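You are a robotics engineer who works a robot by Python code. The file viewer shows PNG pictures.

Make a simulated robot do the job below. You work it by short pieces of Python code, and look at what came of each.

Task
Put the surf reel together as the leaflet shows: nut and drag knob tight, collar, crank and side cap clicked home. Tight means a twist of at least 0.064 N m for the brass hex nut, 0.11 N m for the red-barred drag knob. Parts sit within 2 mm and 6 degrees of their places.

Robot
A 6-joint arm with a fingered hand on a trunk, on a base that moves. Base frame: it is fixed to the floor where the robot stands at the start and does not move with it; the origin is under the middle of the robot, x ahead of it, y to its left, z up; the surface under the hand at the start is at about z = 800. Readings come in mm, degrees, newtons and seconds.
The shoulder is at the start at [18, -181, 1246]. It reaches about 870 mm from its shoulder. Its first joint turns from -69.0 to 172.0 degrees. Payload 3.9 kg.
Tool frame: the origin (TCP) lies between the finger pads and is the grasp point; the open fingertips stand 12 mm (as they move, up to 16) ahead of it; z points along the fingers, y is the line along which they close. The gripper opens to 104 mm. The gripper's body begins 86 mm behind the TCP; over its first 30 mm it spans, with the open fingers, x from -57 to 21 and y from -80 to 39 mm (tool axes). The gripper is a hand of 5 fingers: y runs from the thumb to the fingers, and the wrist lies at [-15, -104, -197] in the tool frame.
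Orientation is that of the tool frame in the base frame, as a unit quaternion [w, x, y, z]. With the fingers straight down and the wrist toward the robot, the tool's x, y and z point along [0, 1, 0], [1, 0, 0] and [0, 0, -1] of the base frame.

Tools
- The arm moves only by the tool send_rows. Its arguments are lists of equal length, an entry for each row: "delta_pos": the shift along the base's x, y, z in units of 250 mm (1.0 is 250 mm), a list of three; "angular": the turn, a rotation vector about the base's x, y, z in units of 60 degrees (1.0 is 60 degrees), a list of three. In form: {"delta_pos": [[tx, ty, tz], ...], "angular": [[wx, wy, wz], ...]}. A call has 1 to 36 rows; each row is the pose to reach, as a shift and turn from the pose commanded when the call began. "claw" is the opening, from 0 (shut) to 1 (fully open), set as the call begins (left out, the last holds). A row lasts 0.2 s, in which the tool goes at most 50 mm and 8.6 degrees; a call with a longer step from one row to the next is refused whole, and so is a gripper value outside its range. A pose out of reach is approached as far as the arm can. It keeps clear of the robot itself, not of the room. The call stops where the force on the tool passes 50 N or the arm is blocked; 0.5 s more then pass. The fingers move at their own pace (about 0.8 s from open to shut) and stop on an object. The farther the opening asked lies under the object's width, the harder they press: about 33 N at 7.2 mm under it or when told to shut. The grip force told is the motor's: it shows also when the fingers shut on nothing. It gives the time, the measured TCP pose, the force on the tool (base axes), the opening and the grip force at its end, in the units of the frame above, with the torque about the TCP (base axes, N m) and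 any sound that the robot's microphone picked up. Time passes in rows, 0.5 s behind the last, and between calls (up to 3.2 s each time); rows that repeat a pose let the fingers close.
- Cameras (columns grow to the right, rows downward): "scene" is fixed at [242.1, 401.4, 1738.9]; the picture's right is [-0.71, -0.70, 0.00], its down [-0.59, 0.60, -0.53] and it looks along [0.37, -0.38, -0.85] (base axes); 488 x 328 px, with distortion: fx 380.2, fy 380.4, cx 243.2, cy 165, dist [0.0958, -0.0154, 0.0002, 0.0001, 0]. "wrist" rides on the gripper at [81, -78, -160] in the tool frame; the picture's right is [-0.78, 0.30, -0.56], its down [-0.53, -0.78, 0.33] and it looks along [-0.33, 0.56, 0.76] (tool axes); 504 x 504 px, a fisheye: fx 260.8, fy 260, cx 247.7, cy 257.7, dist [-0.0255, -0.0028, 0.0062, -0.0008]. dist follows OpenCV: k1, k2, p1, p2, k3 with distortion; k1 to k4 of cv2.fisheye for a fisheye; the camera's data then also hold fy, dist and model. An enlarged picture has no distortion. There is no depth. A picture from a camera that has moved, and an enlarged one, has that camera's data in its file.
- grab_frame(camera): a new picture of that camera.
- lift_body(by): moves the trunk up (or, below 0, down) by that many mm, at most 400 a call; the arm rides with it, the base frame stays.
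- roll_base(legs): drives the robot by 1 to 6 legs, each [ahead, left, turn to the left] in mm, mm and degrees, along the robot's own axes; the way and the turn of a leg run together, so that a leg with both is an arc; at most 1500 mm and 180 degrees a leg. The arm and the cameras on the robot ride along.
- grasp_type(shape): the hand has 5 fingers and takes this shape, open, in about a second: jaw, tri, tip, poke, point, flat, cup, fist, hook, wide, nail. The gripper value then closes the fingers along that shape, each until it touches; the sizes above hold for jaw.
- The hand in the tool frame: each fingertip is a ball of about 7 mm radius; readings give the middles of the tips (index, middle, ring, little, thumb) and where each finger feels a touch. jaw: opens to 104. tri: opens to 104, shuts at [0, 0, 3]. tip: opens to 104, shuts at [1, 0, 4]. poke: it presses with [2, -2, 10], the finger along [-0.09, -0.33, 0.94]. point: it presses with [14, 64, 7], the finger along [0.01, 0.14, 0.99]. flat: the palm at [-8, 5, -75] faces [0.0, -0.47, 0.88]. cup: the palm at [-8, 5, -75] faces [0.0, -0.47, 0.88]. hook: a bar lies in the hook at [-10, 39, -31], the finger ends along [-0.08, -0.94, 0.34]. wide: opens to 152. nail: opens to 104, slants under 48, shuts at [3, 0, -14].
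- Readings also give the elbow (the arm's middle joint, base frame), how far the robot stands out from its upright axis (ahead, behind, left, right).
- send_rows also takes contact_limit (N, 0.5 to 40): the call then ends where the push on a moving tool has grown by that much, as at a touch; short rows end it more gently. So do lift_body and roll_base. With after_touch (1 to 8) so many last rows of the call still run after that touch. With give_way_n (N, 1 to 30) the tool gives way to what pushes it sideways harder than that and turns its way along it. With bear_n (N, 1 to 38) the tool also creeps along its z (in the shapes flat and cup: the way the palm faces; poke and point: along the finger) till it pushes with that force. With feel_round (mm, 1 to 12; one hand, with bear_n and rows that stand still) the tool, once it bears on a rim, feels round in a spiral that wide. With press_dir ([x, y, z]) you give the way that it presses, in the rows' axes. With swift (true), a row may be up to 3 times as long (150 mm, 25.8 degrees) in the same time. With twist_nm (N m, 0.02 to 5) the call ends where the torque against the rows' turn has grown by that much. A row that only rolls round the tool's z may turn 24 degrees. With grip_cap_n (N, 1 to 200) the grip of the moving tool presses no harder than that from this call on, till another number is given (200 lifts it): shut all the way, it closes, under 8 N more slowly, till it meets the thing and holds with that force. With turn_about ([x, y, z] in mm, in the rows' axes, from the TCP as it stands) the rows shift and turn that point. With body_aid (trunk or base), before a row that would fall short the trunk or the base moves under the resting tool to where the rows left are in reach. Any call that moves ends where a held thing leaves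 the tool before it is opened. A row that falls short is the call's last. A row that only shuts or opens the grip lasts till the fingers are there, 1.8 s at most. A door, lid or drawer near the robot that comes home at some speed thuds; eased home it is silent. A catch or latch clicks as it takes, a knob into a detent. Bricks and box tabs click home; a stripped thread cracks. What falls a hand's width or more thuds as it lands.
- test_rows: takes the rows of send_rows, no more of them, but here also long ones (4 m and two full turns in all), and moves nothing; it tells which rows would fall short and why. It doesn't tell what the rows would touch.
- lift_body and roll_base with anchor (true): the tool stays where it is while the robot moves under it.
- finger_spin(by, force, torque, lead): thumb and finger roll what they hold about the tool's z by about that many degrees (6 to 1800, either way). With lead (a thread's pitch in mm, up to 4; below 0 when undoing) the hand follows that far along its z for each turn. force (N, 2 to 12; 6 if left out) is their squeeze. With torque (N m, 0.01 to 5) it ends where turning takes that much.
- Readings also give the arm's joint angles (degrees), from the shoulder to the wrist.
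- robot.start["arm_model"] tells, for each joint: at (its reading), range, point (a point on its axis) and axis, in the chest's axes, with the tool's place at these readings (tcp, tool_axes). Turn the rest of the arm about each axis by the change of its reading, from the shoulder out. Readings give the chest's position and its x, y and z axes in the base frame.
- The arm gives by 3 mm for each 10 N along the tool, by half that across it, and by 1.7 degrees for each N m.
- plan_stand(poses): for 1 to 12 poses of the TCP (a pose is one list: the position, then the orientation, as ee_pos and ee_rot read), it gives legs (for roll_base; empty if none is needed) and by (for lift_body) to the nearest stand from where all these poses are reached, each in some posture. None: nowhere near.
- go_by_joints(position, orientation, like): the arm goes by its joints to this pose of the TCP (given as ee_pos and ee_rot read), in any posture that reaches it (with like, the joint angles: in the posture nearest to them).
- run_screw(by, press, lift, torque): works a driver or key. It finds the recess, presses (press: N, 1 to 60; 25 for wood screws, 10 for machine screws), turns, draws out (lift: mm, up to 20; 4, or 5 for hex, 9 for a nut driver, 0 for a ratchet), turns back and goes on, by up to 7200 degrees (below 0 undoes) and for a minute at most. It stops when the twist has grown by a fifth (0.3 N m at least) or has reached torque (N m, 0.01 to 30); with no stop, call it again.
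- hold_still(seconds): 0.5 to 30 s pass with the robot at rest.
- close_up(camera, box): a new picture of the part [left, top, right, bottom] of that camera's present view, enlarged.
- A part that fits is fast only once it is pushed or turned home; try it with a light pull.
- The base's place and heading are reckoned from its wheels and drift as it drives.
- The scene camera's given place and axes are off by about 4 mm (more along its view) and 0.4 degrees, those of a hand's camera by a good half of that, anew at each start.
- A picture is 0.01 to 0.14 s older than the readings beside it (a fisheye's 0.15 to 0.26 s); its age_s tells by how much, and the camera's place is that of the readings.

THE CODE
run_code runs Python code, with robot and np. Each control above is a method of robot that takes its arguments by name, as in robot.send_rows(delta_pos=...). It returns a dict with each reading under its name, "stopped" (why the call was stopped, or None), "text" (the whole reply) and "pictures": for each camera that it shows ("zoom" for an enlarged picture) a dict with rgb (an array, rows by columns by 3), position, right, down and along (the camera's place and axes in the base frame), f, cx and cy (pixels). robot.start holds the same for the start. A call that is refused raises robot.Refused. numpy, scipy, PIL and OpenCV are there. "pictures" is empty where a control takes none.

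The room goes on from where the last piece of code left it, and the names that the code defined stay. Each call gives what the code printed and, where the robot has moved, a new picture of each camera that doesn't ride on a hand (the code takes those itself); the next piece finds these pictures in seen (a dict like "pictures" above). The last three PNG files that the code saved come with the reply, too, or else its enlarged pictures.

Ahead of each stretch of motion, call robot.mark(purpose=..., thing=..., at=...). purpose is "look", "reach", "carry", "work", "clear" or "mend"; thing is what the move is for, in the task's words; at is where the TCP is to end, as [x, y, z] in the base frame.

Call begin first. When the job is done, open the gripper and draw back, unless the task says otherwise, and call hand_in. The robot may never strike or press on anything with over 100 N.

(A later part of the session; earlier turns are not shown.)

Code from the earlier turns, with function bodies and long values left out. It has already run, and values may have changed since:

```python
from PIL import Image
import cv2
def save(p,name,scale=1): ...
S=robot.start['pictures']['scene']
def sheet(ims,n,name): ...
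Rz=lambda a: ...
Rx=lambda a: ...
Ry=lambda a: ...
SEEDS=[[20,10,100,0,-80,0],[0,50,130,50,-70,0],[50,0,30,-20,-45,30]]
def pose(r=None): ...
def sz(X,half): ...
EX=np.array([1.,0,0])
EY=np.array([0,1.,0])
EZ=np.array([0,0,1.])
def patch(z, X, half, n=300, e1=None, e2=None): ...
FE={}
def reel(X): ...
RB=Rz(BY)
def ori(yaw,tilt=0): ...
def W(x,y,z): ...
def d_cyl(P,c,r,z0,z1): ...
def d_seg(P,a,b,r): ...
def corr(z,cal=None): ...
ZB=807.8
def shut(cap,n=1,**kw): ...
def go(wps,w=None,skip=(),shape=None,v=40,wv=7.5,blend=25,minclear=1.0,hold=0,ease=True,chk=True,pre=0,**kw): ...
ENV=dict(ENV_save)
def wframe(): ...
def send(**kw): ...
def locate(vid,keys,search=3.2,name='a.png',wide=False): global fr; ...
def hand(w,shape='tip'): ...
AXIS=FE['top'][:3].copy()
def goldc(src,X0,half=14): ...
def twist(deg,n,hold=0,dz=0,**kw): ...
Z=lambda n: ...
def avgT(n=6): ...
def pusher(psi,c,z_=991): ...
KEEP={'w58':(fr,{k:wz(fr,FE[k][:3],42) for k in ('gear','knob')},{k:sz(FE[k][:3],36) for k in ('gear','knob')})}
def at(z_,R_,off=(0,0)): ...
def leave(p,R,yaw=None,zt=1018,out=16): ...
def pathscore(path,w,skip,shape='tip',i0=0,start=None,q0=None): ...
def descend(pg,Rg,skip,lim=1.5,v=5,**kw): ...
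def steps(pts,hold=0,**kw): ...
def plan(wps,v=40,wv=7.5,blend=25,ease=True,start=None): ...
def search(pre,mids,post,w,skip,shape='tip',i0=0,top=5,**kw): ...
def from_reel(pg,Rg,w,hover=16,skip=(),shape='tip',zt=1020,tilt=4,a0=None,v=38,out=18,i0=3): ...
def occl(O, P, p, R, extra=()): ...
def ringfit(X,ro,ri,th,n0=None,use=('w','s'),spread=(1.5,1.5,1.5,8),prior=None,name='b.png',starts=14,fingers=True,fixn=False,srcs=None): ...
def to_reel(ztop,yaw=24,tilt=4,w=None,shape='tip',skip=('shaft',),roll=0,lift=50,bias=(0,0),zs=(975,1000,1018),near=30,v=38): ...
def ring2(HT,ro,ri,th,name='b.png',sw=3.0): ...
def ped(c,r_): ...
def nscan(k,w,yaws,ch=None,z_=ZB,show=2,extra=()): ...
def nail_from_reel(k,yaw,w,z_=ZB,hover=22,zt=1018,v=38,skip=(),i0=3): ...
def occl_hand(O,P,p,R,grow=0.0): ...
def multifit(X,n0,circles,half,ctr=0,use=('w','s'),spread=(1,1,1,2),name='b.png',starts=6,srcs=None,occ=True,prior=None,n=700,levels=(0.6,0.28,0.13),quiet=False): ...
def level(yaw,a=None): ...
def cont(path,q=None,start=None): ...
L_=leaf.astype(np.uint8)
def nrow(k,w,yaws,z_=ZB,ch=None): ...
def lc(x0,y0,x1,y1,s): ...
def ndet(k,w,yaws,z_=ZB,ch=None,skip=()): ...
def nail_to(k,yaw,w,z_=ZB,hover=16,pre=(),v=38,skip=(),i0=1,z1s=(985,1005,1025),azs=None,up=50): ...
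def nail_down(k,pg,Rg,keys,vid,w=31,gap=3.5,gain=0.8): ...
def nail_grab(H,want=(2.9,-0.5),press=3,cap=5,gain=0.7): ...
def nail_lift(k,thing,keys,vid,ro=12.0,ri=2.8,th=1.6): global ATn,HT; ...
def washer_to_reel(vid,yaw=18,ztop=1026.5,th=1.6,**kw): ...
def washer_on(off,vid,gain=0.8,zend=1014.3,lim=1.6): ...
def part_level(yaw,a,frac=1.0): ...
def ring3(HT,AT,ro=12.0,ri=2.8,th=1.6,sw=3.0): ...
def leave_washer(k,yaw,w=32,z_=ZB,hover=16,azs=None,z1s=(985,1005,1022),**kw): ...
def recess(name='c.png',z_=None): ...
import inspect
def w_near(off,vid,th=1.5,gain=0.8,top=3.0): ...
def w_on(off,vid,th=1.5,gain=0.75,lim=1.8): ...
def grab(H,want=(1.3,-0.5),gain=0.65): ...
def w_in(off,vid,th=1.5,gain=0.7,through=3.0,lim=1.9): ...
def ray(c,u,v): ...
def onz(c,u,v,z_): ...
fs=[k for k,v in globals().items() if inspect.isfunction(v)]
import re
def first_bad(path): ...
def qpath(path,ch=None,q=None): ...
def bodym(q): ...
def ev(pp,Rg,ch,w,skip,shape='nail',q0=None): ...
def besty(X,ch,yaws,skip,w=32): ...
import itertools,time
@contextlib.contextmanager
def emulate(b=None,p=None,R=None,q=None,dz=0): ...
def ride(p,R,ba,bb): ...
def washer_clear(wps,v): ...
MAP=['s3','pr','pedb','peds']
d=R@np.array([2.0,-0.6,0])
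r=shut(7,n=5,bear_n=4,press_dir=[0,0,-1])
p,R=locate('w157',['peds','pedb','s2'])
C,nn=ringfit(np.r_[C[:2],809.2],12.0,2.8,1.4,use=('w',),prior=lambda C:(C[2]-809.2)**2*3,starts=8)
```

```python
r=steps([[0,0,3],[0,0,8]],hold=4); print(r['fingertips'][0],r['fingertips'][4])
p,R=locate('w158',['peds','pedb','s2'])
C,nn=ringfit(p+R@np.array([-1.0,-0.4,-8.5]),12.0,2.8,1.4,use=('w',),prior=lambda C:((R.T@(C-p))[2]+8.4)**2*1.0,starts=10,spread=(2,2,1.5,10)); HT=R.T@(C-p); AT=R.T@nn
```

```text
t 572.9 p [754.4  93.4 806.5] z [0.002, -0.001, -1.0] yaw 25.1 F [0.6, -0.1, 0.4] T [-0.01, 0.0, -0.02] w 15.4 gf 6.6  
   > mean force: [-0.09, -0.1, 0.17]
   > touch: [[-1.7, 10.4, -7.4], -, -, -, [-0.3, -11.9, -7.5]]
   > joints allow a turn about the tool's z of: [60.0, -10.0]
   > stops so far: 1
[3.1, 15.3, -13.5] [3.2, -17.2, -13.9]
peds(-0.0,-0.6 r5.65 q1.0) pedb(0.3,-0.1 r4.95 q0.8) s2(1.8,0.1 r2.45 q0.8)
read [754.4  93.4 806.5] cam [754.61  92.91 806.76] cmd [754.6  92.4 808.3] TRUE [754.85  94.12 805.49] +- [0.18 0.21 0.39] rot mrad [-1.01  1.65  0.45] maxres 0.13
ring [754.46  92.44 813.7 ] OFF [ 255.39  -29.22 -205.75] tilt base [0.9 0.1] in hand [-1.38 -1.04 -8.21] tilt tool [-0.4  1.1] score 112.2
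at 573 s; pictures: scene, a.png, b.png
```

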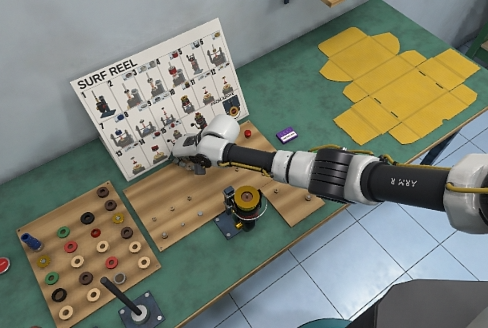

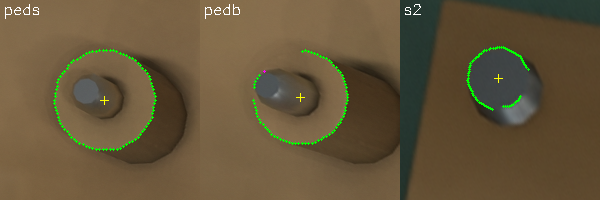

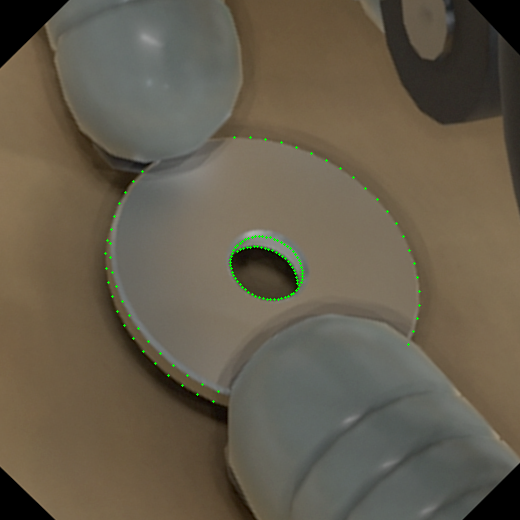

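```python
p,R=pose(); Rr=ori(0,0); ph=at(1024.5,Rr); mids=[]
for b in ((600,150),(585,170),(600,120)):
  for z1 in (1000,1015):
    for yw in (0,12):
        u=np.array(b)-ph[:2]; u=u/np.linalg.norm(u)
        mids.append([(np.r_[b,z1],ori(yw,0),35),(np.r_[ph[:2]+u*38,ph[2]+4],Rr,14)])
pre=[(p+[-5,0,50],R,25)]
m=search(pre,mids,[(ph,Rr)],17,(),'nail',i0=2,top=3,v=34); wps=pre+m+[(ph,Rr)]
path=plan(wps,v=34); wc=washer_clear(wps,34); print([round(bodym(q_)) for q_ in qpath(path)],wc); assert wc[0]>3
robot.mark(purpose='carry',thing='steel washer',at=np.r_[AXIS[:2],1008].round().tolist())
r=go(wps,hold=6,shape='nail',v=34); assert not r['stopped']
p,R=locate('w159',MAP,search=4); H,off,AT=ring3(HT,AT,th=1.4); print(H,off,AT)
```

```text
293 {'n': 14, 'dq': 14, 'tot': 149, 'err': np.float64(0.2), 'mm': np.float64(9.2), 'cl': (6.7, 'shaft', 'thumb', 12)} [([585, 170, 1000], 12), ([533.0, 141.0, 1020.0], 0)]
294 {'n': 14, 'dq': 14, 'tot': 150, 'err': np.float64(0.2), 'mm': np.float64(9.2), 'cl': (6.7, 'shaft', 'thumb', 12)} [([585, 170, 1015], 12), ([533.0, 141.0, 1020.0], 0)]
298 {'n': 14, 'dq': 14, 'tot': 154, 'err': np.float64(0.2), 'mm': np.float64(9.2), 'cl': (6.7, 'shaft', 'thumb', 12)} [([585, 170, 1000], 0), ([533.0, 141.0, 1020.0], 0)]
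[41, 43, 45, 46, 44, 41, 39, 36, 33, 30, 28, 27, 28, 28] (4.4, 'shaft')
rows 20 clear [(6.4, 'shaft', 'thumb', 12), (10.2, 'board', 'fing0', 0), (11.9, 'spool_on', 'fing0', 13), (26.4, 'rotor_on', 'forearm', 0)] jmargin 9.2 ikerr 0.2 dq 14
t 577.6 p [ 500.   123.5 1015.6] z [0.001, -0.001, -1.0] yaw 0.2 F [-0.9, 0.1, 0.5] T [-0.02, -0.01, -0.02] w 15.7 gf 7.0  
   > mean force: [0.21, 0.2, 0.03]
   > touch: [[-2.6, 9.2, -7.0], -, -, -, [0.0, -12.0, -7.4]]
   > joints allow a turn about the tool's z of: [30.0, -10.0]
   > stops so far: 1
   err [-0.11  0.46 -0.69] [-0.08 -0.08  0.16]
s3(-0.2,0.3 r2.88 q1.0) pr(-0.4,0.6 r8.17 q0.9) pedb(-0.5,0.5 r4.91 q0.6) peds(-0.5,0.6 r5.60 q0.9)
read [ 500.   123.5 1015.6] cam [ 500.64  123.68 1017.43] cmd [ 499.86  121.32 1019.1 ] TRUE [ 500.59  123.18 1017.57] +- [0.48 0.39 0.63] rot mrad [ 0.   -0.98 -0.31] maxres 0.23
ring [ 499.54  121.41 1025.84] OFF [ 0.47 -0.24  6.38] tilt base [-0.2 -0.2] in hand [-1.79 -1.04 -8.27] tilt tool [-0.3 -0.1] score 117.4
ring [ 499.11  121.88 1025.84] OFF [0.04 0.23 6.39] tilt base [-0.5 -0.1] in hand [-1.32 -1.47 -8.27] tilt tool [-0.3 -0.4] score 96.0
MEAN OFF [ 0.25 -0.01  6.39]
[-1.79 -1.04 -8.27] [ 0.25 -0.01  6.39] [-0.01 -0.   -1.  ]
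at 578 s; pictures: scene, a.png, b.png
```

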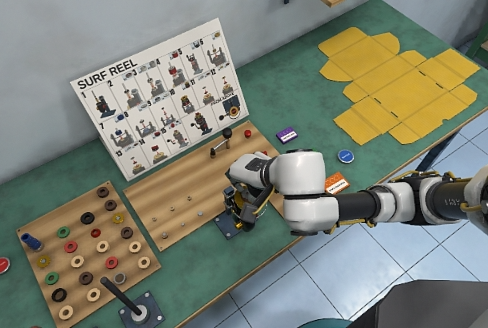

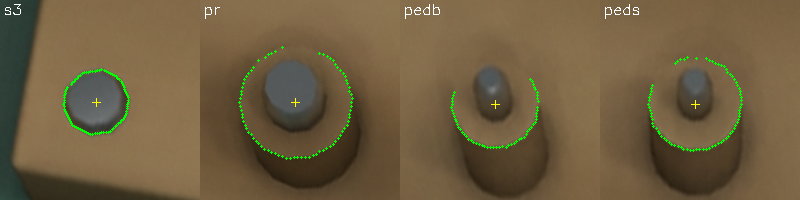

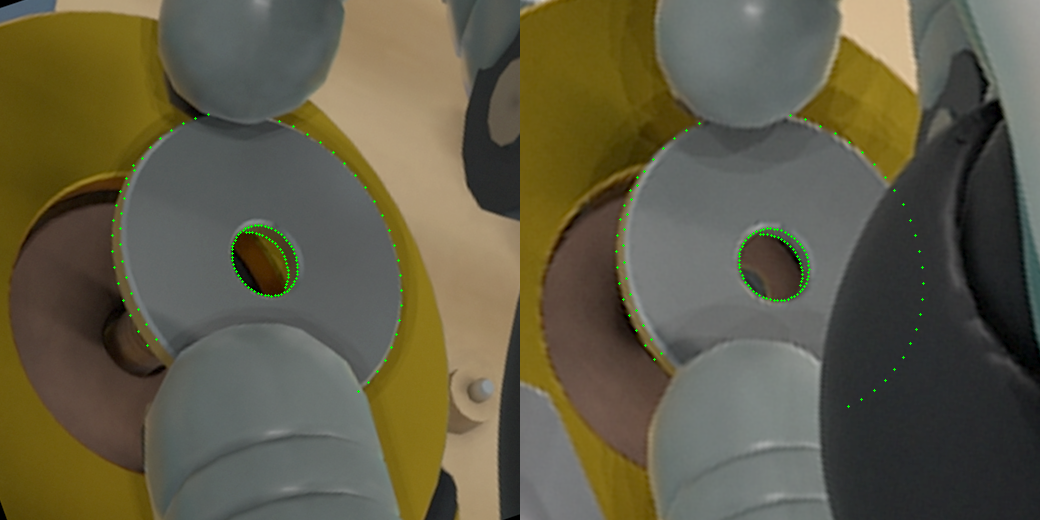

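```python
HT=H
H,off,AT=w_in(off,'w160',th=1.4,gain=0.5,through=3.0,lim=2.2); print(H,off,AT)
```

```text
t 580.2 p [ 499.2  123.6 1007.7] z [0.001, -0.001, -1.0] yaw 0.1 F [0.6, -0.3, -0.4] T [-0.02, 0.0, -0.01] w 15.8 gf 6.6  
   > touch: [[-2.0, 10.1, -7.9], -, -, -, [-0.6, -11.5, -6.8]]
   > joints allow a turn about the tool's z of: [40.0, -10.0]
   > stops so far: 1
s3(0.5,-1.2 r2.90 q1.0) pr(0.4,-1.1 r8.23 q0.9) pedb(0.7,-1.3 r4.93 q0.7) peds(0.6,-1.5 r5.65 q0.8)
read [ 499.2  123.6 1007.7] cam [ 499.26  123.25 1007.25] cmd [ 499.73  121.32 1009.71] TRUE [ 499.24  124.33 1006.89] +- [0.45 0.4  0.58] rot mrad [0.43 0.59 0.93] maxres 0.17
ring [ 497.64  122.3  1015.23] OFF [-1.43  0.64 -4.22] tilt base [-2.7  0.2] in hand [-2.05 -1.58 -8.35] tilt tool [ 0.  -2.5] score 95.4
ring [ 498.29  122.17 1015.23] OFF [-0.77  0.52 -4.22] tilt base [-3.  -0.3] in hand [-2.18 -0.92 -8.34] tilt tool [-0.5 -2.8] score 74.0
MEAN OFF [-1.1   0.58 -4.22]
[-2.05 -1.58 -8.35] [-1.1   0.58 -4.22] [ 0.   -0.04 -1.  ]
at 580 s; pictures: scene, a.png, b.png
```

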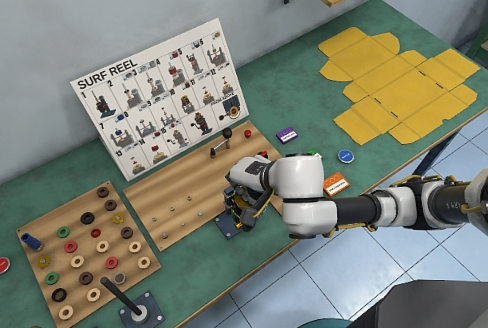

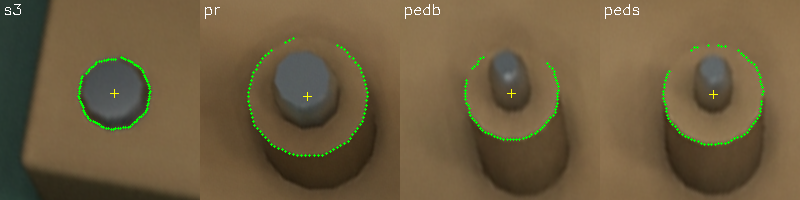

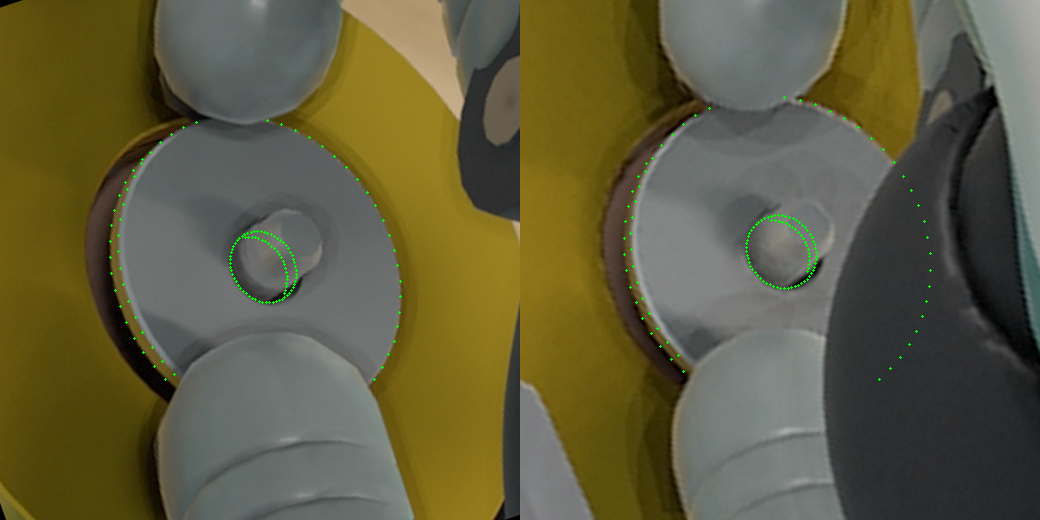

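```python
for k,v in KEEP.items(): print(k,type(v),list(v.keys()) if isinstance(v,dict) else len(v))
ims=[]
z=robot.close_up(camera='scene',box=[120,135,200,189]); save(z['pictures']['zoom'],'a.png',2)
z=robot.close_up(camera='scene',box=[175,85,255,139]); save(z['pictures']['zoom'],'b.png',2)
```

```text
w58 <class 'tuple'> 3
s322 <class 'dict'> ['hubg', 'hubr', 'cap', 'crank']
w99 <class 'tuple'> 3
at 580 s; pictures: a.png, b.png
```

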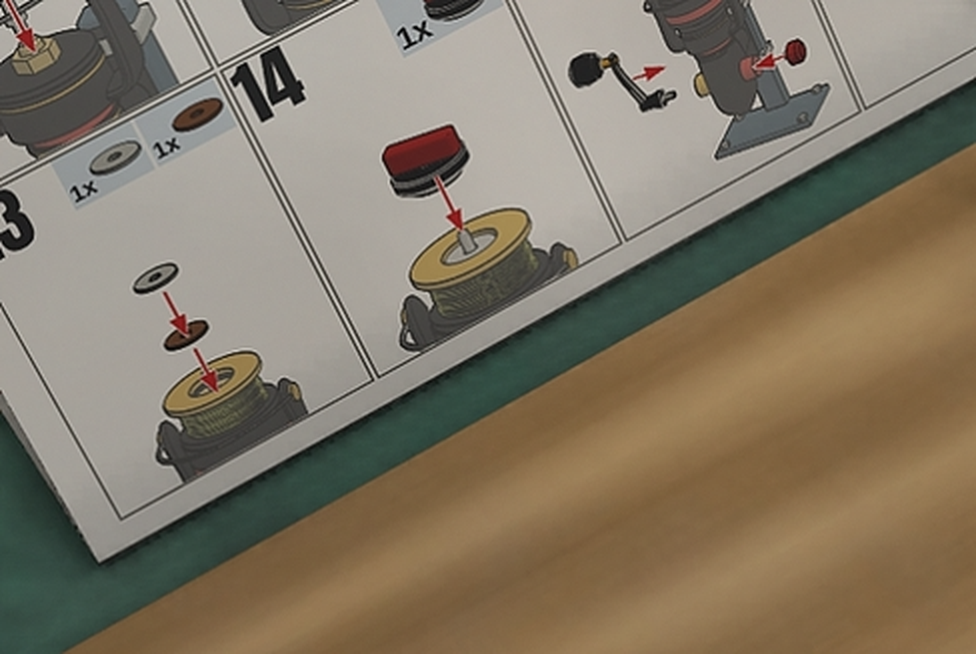

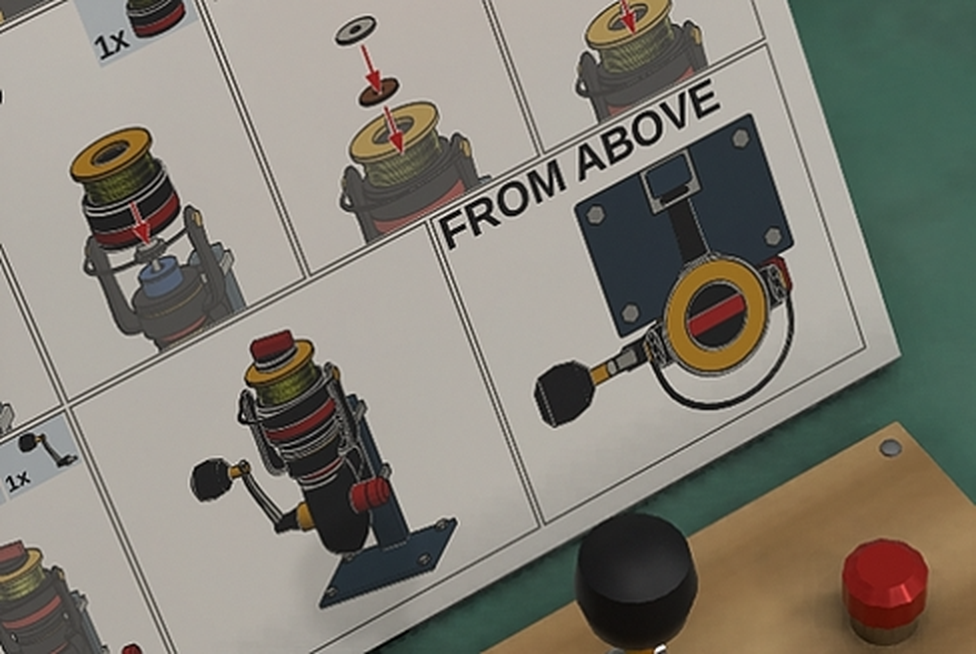

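```python
print([type(x) for x in KEEP['w58']],[type(x) for x in KEEP['w99']]); 
for x in KEEP['w58']+KEEP['w99']:
    if isinstance(x,dict): print(list(x.keys()))
print(L_.shape); Image.fromarray(L_).resize((1200,int(1200*L_.shape[0]/L_.shape[1]))).save('a.png')
```

```text
[<class 'dict'>, <class 'dict'>, <class 'dict'>] [<class 'dict'>, <class 'dict'>, <class 'dict'>]
['position', 'right', 'down', 'along', 'f', 'cx', 'cy', 'fy', 'dist', 'model', 'age_s', 'rgb', 'odo', 'tool', 'vid']
['gear', 'knob', 'hubr', 'cap', 'crank']
['gear', 'knob', 'hubr', 'cap', 'crank']
['position', 'right', 'down', 'along', 'f', 'cx', 'cy', 'fy', 'dist', 'model', 'age_s', 'rgb', 'odo', 'tool', 'vid']
['hubs']
[]
(1560, 2400, 3)
at 580 s; pictures: a.png
```

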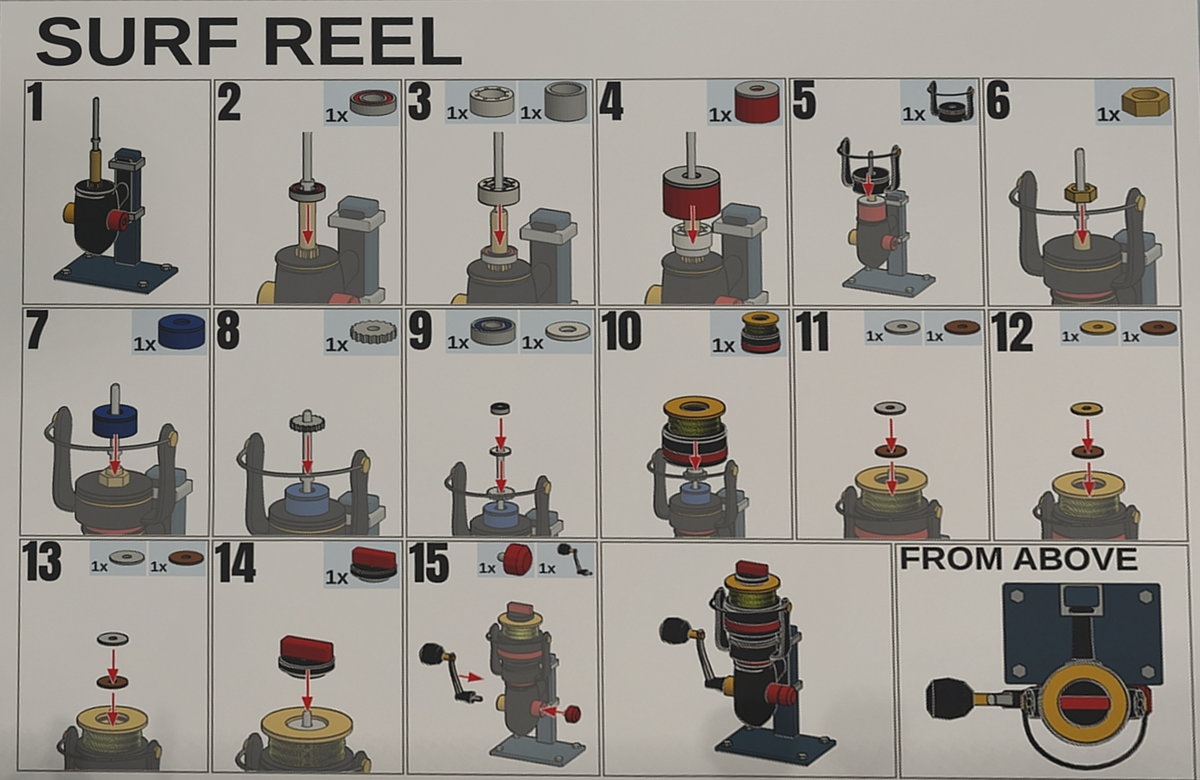

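```python
a=lc(320,810,900,1160,1.5); b=lc(900,810,1800,1160,1.2); Image.fromarray(a).save('a.png'); Image.fromarray(b).save('b.png')
ims=[]
for k in ('knob','crank','cap','hubr'):
    for j in (1,2):
        im=np.asarray(KEEP['w58'][j][k]['rgb']).astype(np.uint8); im=(255*(im/255.)**0.7).astype(np.uint8); h_,w_=im.shape[:2]; m_=min(h_,w_); im=im[(h_-m_)//2:(h_+m_)//2,(w_-m_)//2:(w_+m_)//2]; ims.append(cv2.resize(im,(450,450),interpolation=cv2.INTER_CUBIC))
sheet(ims,4,'c.png')
```

```text
at 580 s; pictures: a.png, b.png, c.png
```

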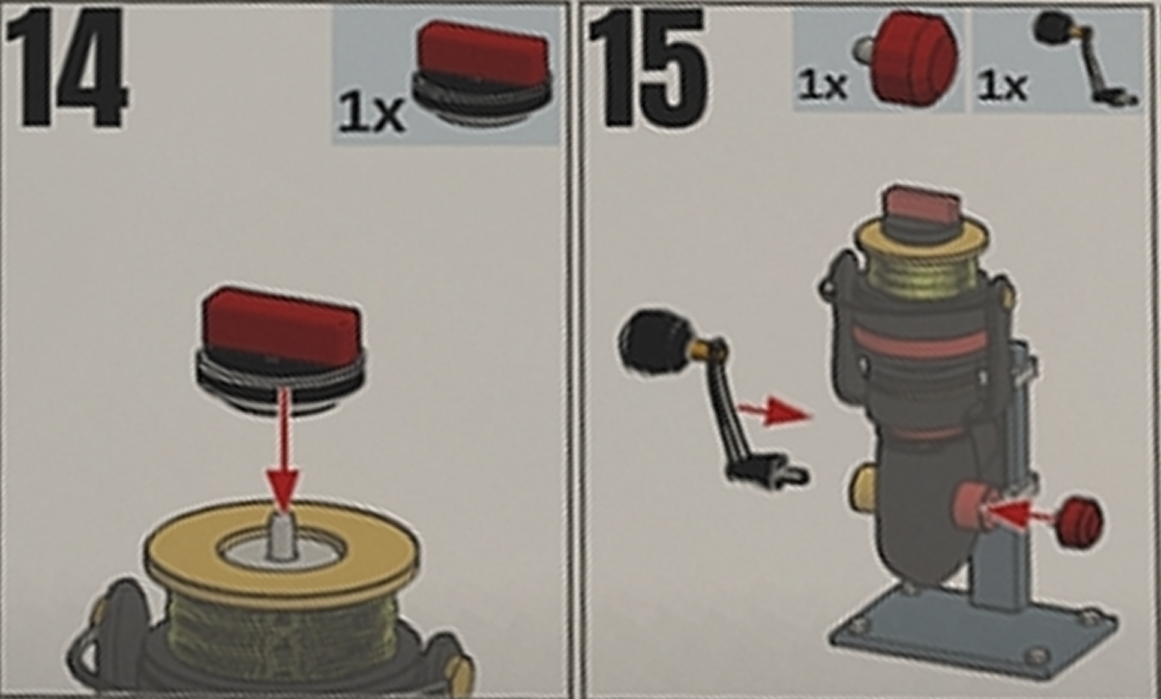

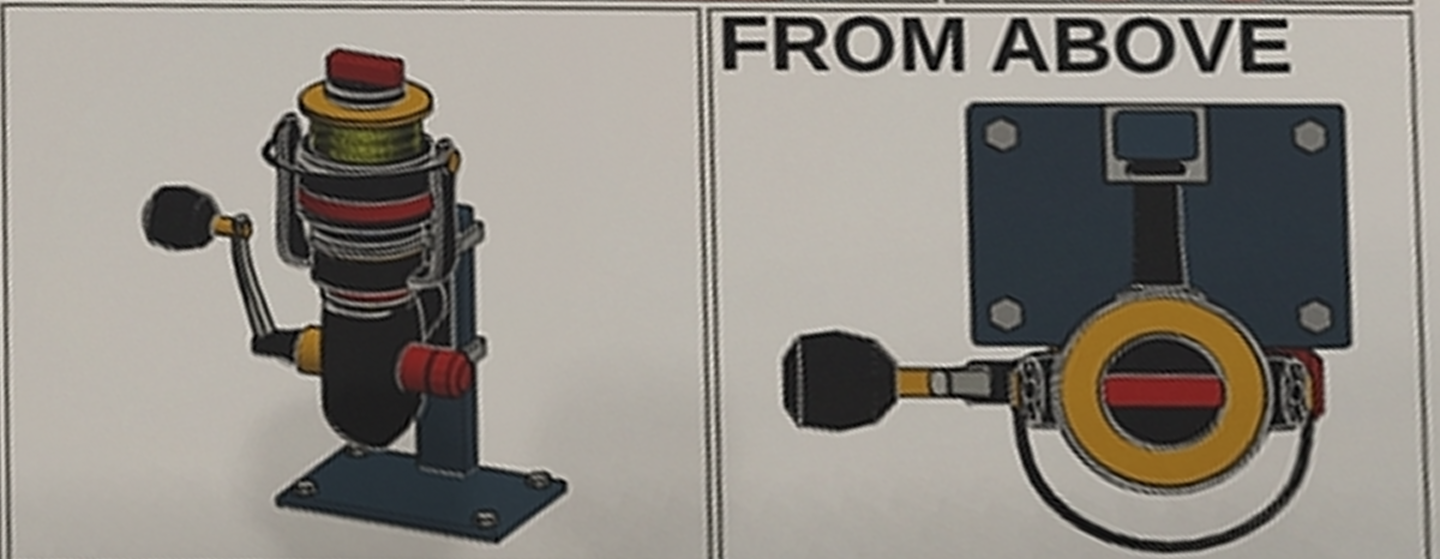

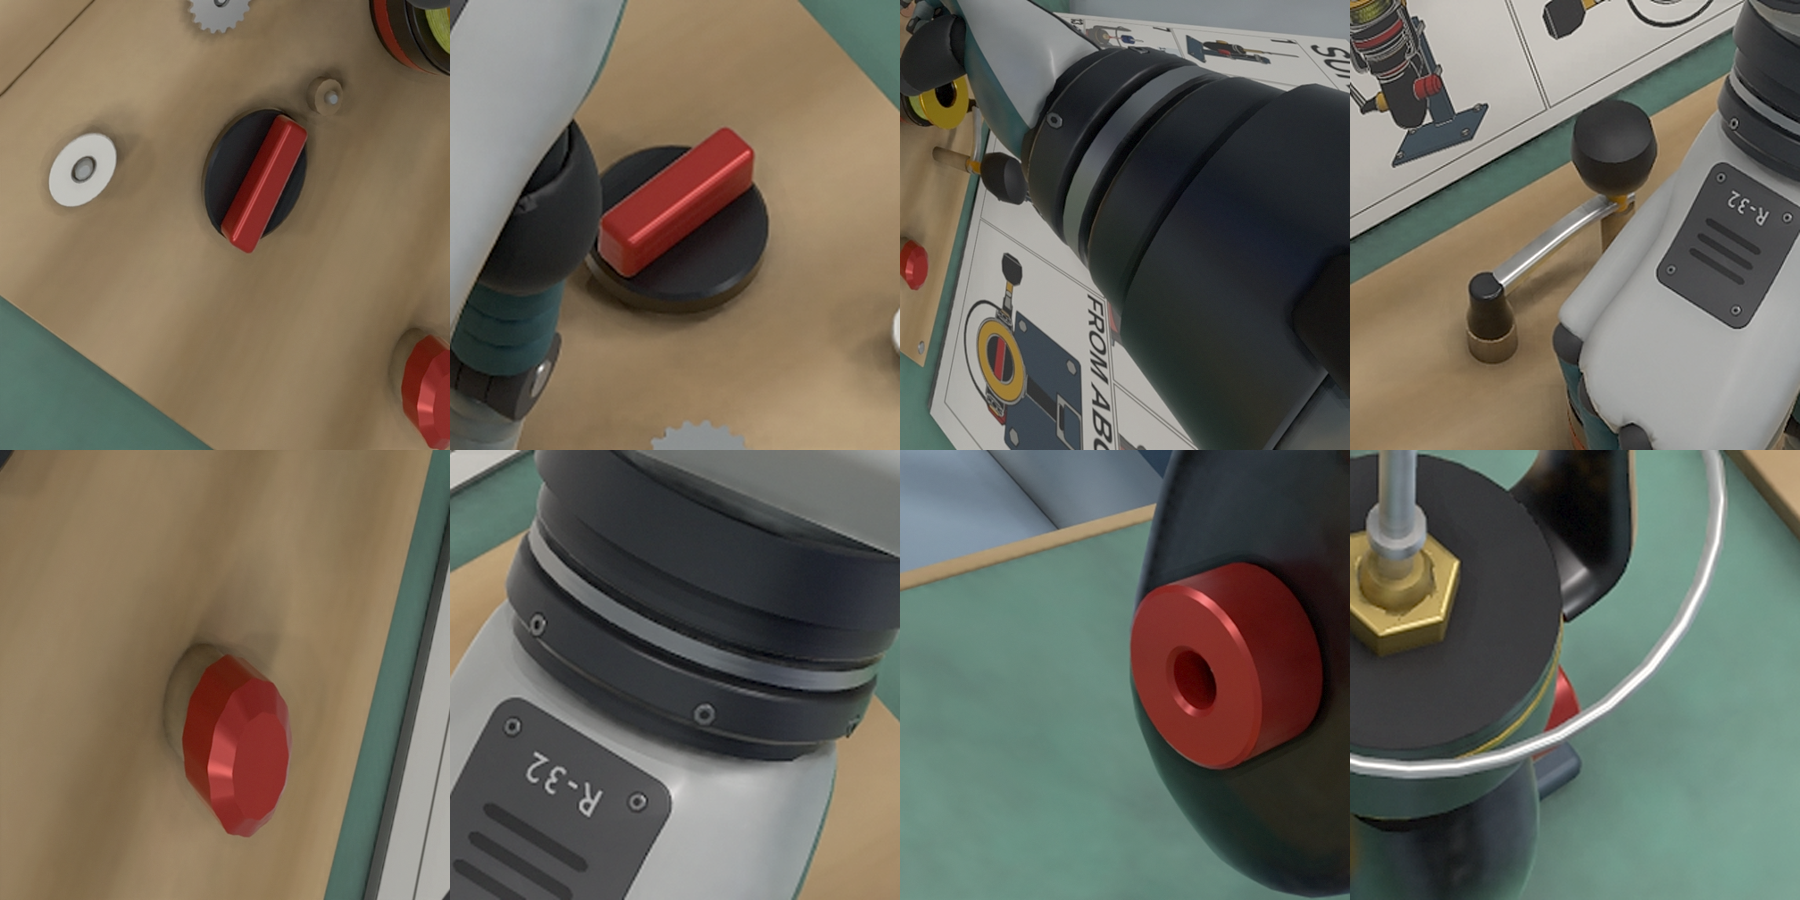

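```python
def sideview(z,X,half,n=900,gam=0.65,grid=10):
    # view on the vertical plane through X that faces the camera
    O=corr(z)['position']; X=np.array(X,float); d=X-O; e1=np.cross(d,EZ); e1/=np.linalg.norm(e1)
    return planeview(z,X,half,e1,-EZ,n,gam,grid)
def planeview(z,X,half,e1,e2,n=900,gam=0.65,grid=10):
    im=patch(z,X,half,n,e1,e2); im=(255*(im/255.)**gam).astype(np.uint8).copy(); s=n/2/half
    if grid:
        for g in np.arange(-int(half//grid)*grid,half+1e-6,grid):
            u=int(round((n-1)/2+g*s)); 
            for g2 in np.arange(-int(half//grid)*grid,half+1e-6,grid):
                v=int(round((n-1)/2+g2*s)); cv2.drawMarker(im,(u,v),(0,255,255) if (g==0 or g2==0) else (0,255,0),cv2.MARKER_CROSS,7,1)
            cv2.putText(im,'%d'%g,(u-8,12),0,0.4,(255,255,0),1); cv2.putText(im,'%d'%g,(2,u+4),0,0.4,(255,255,0),1)
    return im
XP,YP=RB[:,0],RB[:,1]
zc=sz(np.array([722,-12,855.]),62)
a=planeview(zc,np.array([728,18,ZB]),25,-YP,-XP,600,grid=5); b=planeview(zc,np.array([716,-41,ZB]),25,-YP,-XP,600,grid=5)
sheet([a,b],2,'a.png'); save(zc,'b.png',2)
```

```text
at 580 s; pictures: a.png, b.png
```

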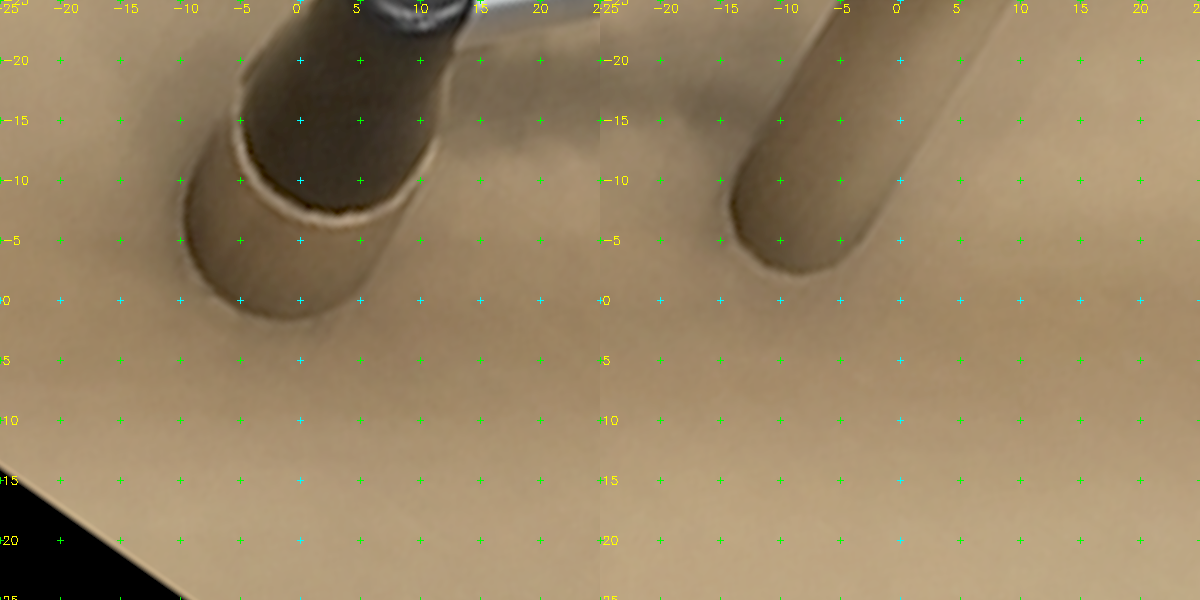

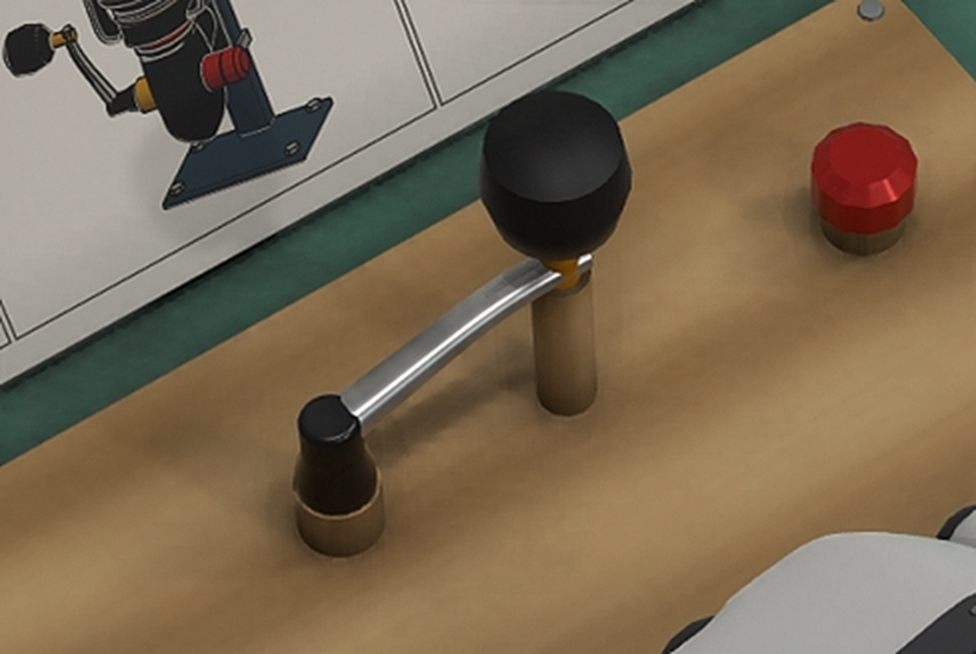

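```python
PIN0=np.array([734.9,17.96,0]); POST0=np.array([725.4,-34.2,0])
def overlay(z,X,half,curves,n=1000,gam=0.6):
    c=corr(z); O=c['position']; X=np.array(X,float); d=(X-O)/np.linalg.norm(X-O); e1=np.cross(d,EZ); e1/=np.linalg.norm(e1); e2=np.cross(d,e1); sc=n/2/half
    im=patch(z,X,half,n,e1,e2); im=(255*(im/255.)**gam).astype(np.uint8).copy()
    for P in curves:
        P=np.atleast_2d(P); Q=O+(P-O)*(((X-O)@d)/((P-O)@d))[:,None]-X; uv=np.c_[Q@e1,Q@e2]*sc+(n-1)/2
        for u_ in uv: cv2.circle(im,tuple(np.round(u_).astype(int)),1,(0,255,0),-1)
    return im
def circ(C,r,ax=EZ,n=48):
    ax=np.array(ax,float); u=np.cross(ax,EX if abs(ax[0])<0.8 else EY); u/=np.linalg.norm(u); v=np.cross(ax,u); t=np.linspace(0,2*np.pi,n,endpoint=False)
    return np.array(C)+r*(np.cos(t)[:,None]*u+np.sin(t)[:,None]*v)
cv_=[circ(PIN0+[0,0,ZB],8.4),circ(PIN0+[0,0,821.5],8.5),circ(PIN0+[0,0,821.5],7.7),circ(PIN0+[0,0,847],5.2),circ(POST0+[0,0,ZB],5.9),circ(POST0+[0,0,849],5.9),circ(POST0+[0,0,899],10.5),circ(POST0+[0,0,885],14.0)]
a=overlay(sz(PIN0+[0,0,830],28),PIN0+[0,0,830],24,cv_,700); b=overlay(sz(POST0+[0,0,860],48),POST0+[0,0,860],45,cv_,700); sheet([a,b],2,'a.png')
```

```text
at 580 s; pictures: a.png
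```

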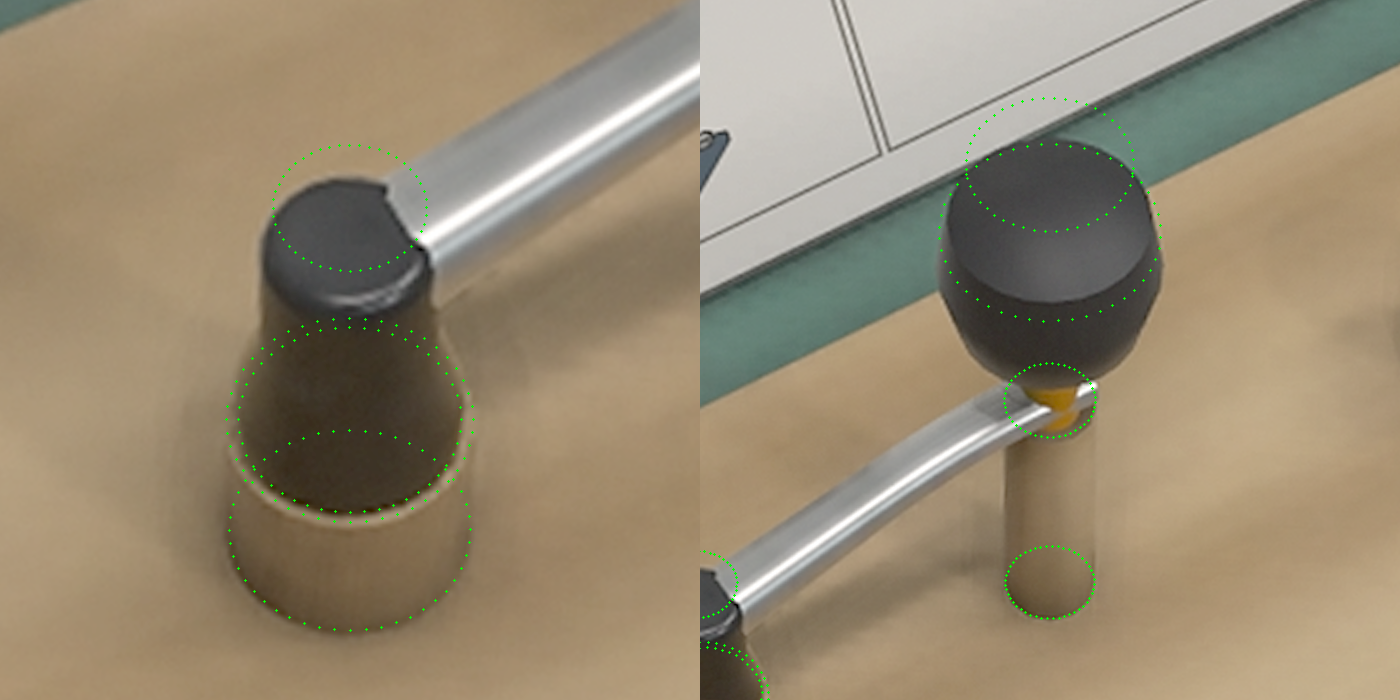

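```python
print(SEEDS)
c_=corr(dict(S)); 
g=robot.grab_frame(camera='scene')['pictures']['scene']
z=robot.close_up(camera='scene',box=[130,150,400,328]); save(z['pictures']['zoom'],'a.png',2); zt=corr(dict(z['pictures']['zoom']))
```

```text
[[20, 10, 100, 0, -80, 0], [0, 50, 130, 50, -70, 0], [50, 0, 30, -20, -45, 30]]
at 580 s; pictures: a.png
```

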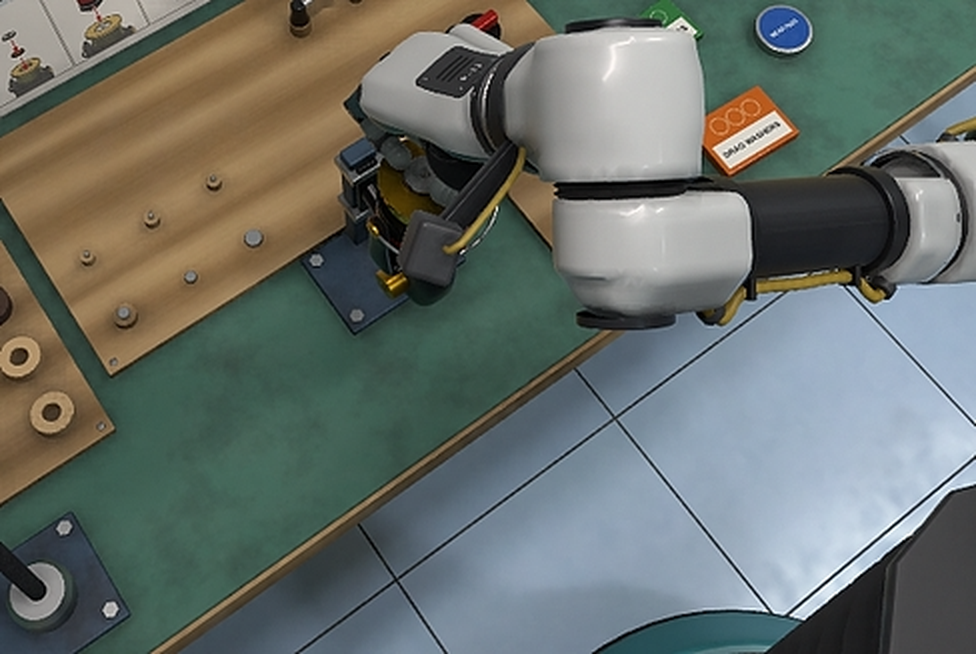

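```python
for uv in ((76,326),(305,164),(485,36)): X=onz(zt,*uv,799.7); print(X.round(0),reel(X).round(0))
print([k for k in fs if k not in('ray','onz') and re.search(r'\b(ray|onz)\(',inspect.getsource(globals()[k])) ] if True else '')
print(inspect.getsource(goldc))
```

```text
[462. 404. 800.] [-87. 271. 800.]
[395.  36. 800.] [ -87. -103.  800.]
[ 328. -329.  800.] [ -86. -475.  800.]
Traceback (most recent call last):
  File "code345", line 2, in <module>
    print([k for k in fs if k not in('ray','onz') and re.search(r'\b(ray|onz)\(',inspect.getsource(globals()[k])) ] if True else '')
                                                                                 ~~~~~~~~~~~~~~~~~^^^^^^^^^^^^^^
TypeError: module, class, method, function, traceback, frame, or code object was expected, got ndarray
at 580 s; pictures: none, as the robot has not moved
```

```python
def d_table(P):
    Q=(P-np.r_[FE['body'][:2],0])@RB; a=-87-Q[:,0]; b=P[:,2]-ZB; b2=np.maximum(b,770-P[:,2])
    return np.where(a<=0,b,np.hypot(a,np.maximum(b2,0)))
CK=dict(b=53.0)
def d_crank(P,O,A,B,cone=False):
    f=lambda a,b:O+A*a+B*b
    d=np.minimum(d_seg(P,f(17.5,6),f(27.5,36),4.5),d_seg(P,f(27.5,36),f(30.5,55),4.5))
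    d=np.minimum(d,d_seg(P,f(30,53),f(45,53),4)); d=np.minimum(d,d_seg(P,f(53,53),f(60,53),14.5))
    if cone: d=np.minimum(d,d_seg(P,f(2,0),f(16,0),7))
    return d
CO=np.r_[PIN0[:2],821.8]; HUBG=W(2,33,880); HUBR=W(2,-33,880)
FP=np.c_[EZ,-YP,XP]; FQ=np.c_[YP,EZ,XP]     # columns a,b,c at pick / place
def cgrasp(be,ga,sg,a0=12,ro=0):
    b_,g_=np.radians([be,ga]); u=np.array([0,-np.sin(g_),np.cos(g_)]); z_=np.array([-np.cos(b_),0,0])+np.sin(b_)*u
    y_=sg*np.cross([1,0,0],u); x_=np.cross(y_,z_); G=np.c_[x_,y_,z_]@Rz(ro)
    return np.array([a0,0,0.])-G@np.array([0.5,-0.8,3.4]),G
E0={k:f for k,f in ENV.items() if k not in('board','crank','knob','steel1','hubs')}
E0['table']=d_table; E0['sock']=lambda P:np.minimum(d_cyl(P,PIN0,8.5,ZB,821.8),d_cyl(P,POST0,6,ZB,849))
E0['hubs']=lambda P:np.minimum(d_seg(P,W(2,-24,880),W(2,24,880),11),99)
def hclear(p,R,w,shape='tip',E=None):
    C,rr,lab=hand(w,shape); P=C@R.T+p; o=[]
    for k,f in (E or E0).items(): d=f(P)-rr; i=d.argmin(); o.append((round(float(d[i]),1),k,lab[i]))
    return min(o)
GOOD=[]
for sg in (1,-1):
  for be in (0,15,30,40,50,60,70):
    row=''
    for ga in range(-180,180,15):
        t,G=cgrasp(be,ga,sg); c=99
        for w_ in (13,28):
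            C,rr,lab=hand(w_,'tip'); P=C@G.T+t; c=min(c,(d_crank(P,np.zeros(3),EX,EY)-rr).min())
        c1=hclear(CO+FP@t,FP@G,28)[0]; c2=hclear(HUBG+FQ@t,FQ@G,28)[0]
        ok=c>0 and c1>1 and c2>1
        row+=' %s'%('O' if ok else 's' if c<=0 else 'p' if c1<=1 else 'q')
        if ok: GOOD.append((be,ga,sg,round(c,1),c1,c2))
    print(sg,'%3d'%be,row)
print(len(GOOD))
```

```text
1   0  s s s s s s s s s s s s s s s s s O O q q s s s
1  15  s s s s s q q q s s s s s s s s s O O O O s s s
1  30  s s s s q q q q s s s s s s s s s s O s s s s s
1  40  s s s s q q q q s s s s s s s s s s O s s s s s
1  50  s s s s q q q q s s s s s s s s s s p s s s s s
1  60  s s s s q q q q s s s s s s s s s s p s s s s s
1  70  s s s s p p p p s s s s s s s s s s s s s s s s
-1   0  s s s s s O O q q s s s s s s s s s s s s s s s
-1  15  s s s s s q q q q q s s s s s s s s s s s s s s
-1  30  s s s s s p q q q q s s s s s s s s s s s s s s
-1  40  s s s s s p q q q q s s s s s s s s s s s s s s
-1  50  s s s s p p p q q q s s s s s s s s s s s s s s
-1  60  s s s s p p p q q q s s s s s s s s s s s s s s
-1  70  s s s s p p p p p p s s s s s s s s s s s s s s
10
at 580 s; pictures: none, as the robot has not moved
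```

```python
rng=np.random.default_rng(1); t0=time.time(); GOOD=[]
HM={(w_,s_):hand(w_,s_) for w_ in (10,13,22,26) for s_ in ('tip','tri','jaw')}
def gr(az,lean,tw,a0,b0):
    # az: azimuth of tool y about a (0: +c, >0 thumb toward +b); lean: about tool y (>0 hand's back toward +b side when az=0); tw: about tool x
    y_=np.array([0,-np.sin(np.radians(az)),np.cos(np.radians(az))]); z_=np.array([-1.,0,0]); G=np.c_[np.cross(y_,z_),y_,z_]@Ry(lean)@Rx(tw)
    return np.array([a0,b0,0.])-G@np.array([0.5,-0.8,3.4]),G
def cself(t,G,ws,shape):
    c=99
    for w_ in ws:
        C,rr,lab=HM[(w_,shape)]; d=d_crank(C@G.T+t,np.zeros(3),EX,EY)-rr
        if d.min()<c: c=d.min(); l=lab[d.argmin()]
    return c,l
for az in (-30,-15,0,10,20,30,40,50):
  for tw in (-15,0,15):
    row=''
    for lean in range(-60,61,10):
        t,G=gr(az,lean,tw,12,0); c,l=cself(t,G,(13,26),'tip')
        c1=hclear(CO+FP@t,FP@G,26)[0]; c2=hclear(HUBG+FQ@t,FQ@G,26)[0]
        row+=' %3d/%3d/%3d'%(c,min(c1,99),min(c2,99)) if min(c,c1,c2)>-6 else '      .     '
    print('%3d %3d'%(az,tw),row)
```

```text
-30 -15       .           .           .           .           .           .           .           .           .           .           .           .           .     
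-30   0       .           .           .           .           .           .           .           .           .           .           .           .           .     
-30  15       .           .           .           .           .           .           .           .           .           .           .           .           .     
-15 -15       .           .           .           .           .       -2/  4/  0      .           .           .           .           .           .           .     
-15   0       .           .           .           .           .           .           .           .           .           .           .           .           .     
-15  15       .           .           .           .           .           .           .           .           .           .           .           .           .     
  0 -15       .           .           .           .        2/  4/  6  -1/  4/  5      .           .           .           .           .           .           .     
  0   0       .           .           .           .           .           .           .           .           .       -4/  0/  9      .           .           .     
  0  15       .           .           .           .           .           .           .           .           .       -4/  3/  7      .           .           .     
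 10 -15       .           .           .        1/  5/  5   2/  4/  6  -1/  4/  5      .           .           .           .           .           .           .     
 10   0       .           .           .           .        1/  8/ -5      .           .           .           .       -5/  2/  9      .           .           .     
 10  15       .           .           .           .           .           .           .           .       -5/  6/  7      .           .           .           .     
 20 -15       .           .           .        0/ -3/  6      .       -3/  4/  5      .           .           .           .           .           .           .     
 20   0       .           .           .           .        0/  8/  9   0/  8/  3      .           .           .           .           .           .           .     
 20  15       .           .           .           .           .           .           .       -1/  6/ -5  -1/  6/  7      .           .           .           .     
 30 -15       .           .           .           .           .           .           .           .           .       -3/  0/  5  -4/ -5/  6      .       -4/ -4/  0
 30   0       .           .           .        0/  4/  1   0/  8/  9   0/  8/  9  -3/  8/  9  -3/  8/  9  -3/  8/  9      .           .           .           .     
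 30  15       .           .           .           .           .           .           .       -2/  6/ -3  -2/  6/  7      .           .           .           .     
 40 -15       .           .           .           .        0/  4/  6  -5/  4/  5      .           .       -5/  4/  5      .           .           .           .     
 40   0       .           .           .           .       -1/  8/  9  -1/  8/  9  -1/  8/  9  -1/  8/  9      .           .           .           .           .     
 40  15       .           .           .           .       -2/  6/  1      .           .       -3/  6/  0  -4/  6/  7      .           .           .           .     
 50 -15   -2/  2/  2  -2/  6/  7  -2/  5/  6  -1/  5/  6  -1/  4/  6  -1/  4/  5  -1/  4/  5  -5/  4/  5      .           .           .           .           .     
 50   0       .           .           .           .       -2/  8/  9  -2/  8/  9  -2/  8/  9  -3/  8/  9      .           .           .           .           .     
 50  15       .           .           .           .       -3/  6/  0  -4/  6/ -5      .       -5/  6/  6      .           .           .           .           .
at 580 s; pictures: none, as the robot has not moved
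```

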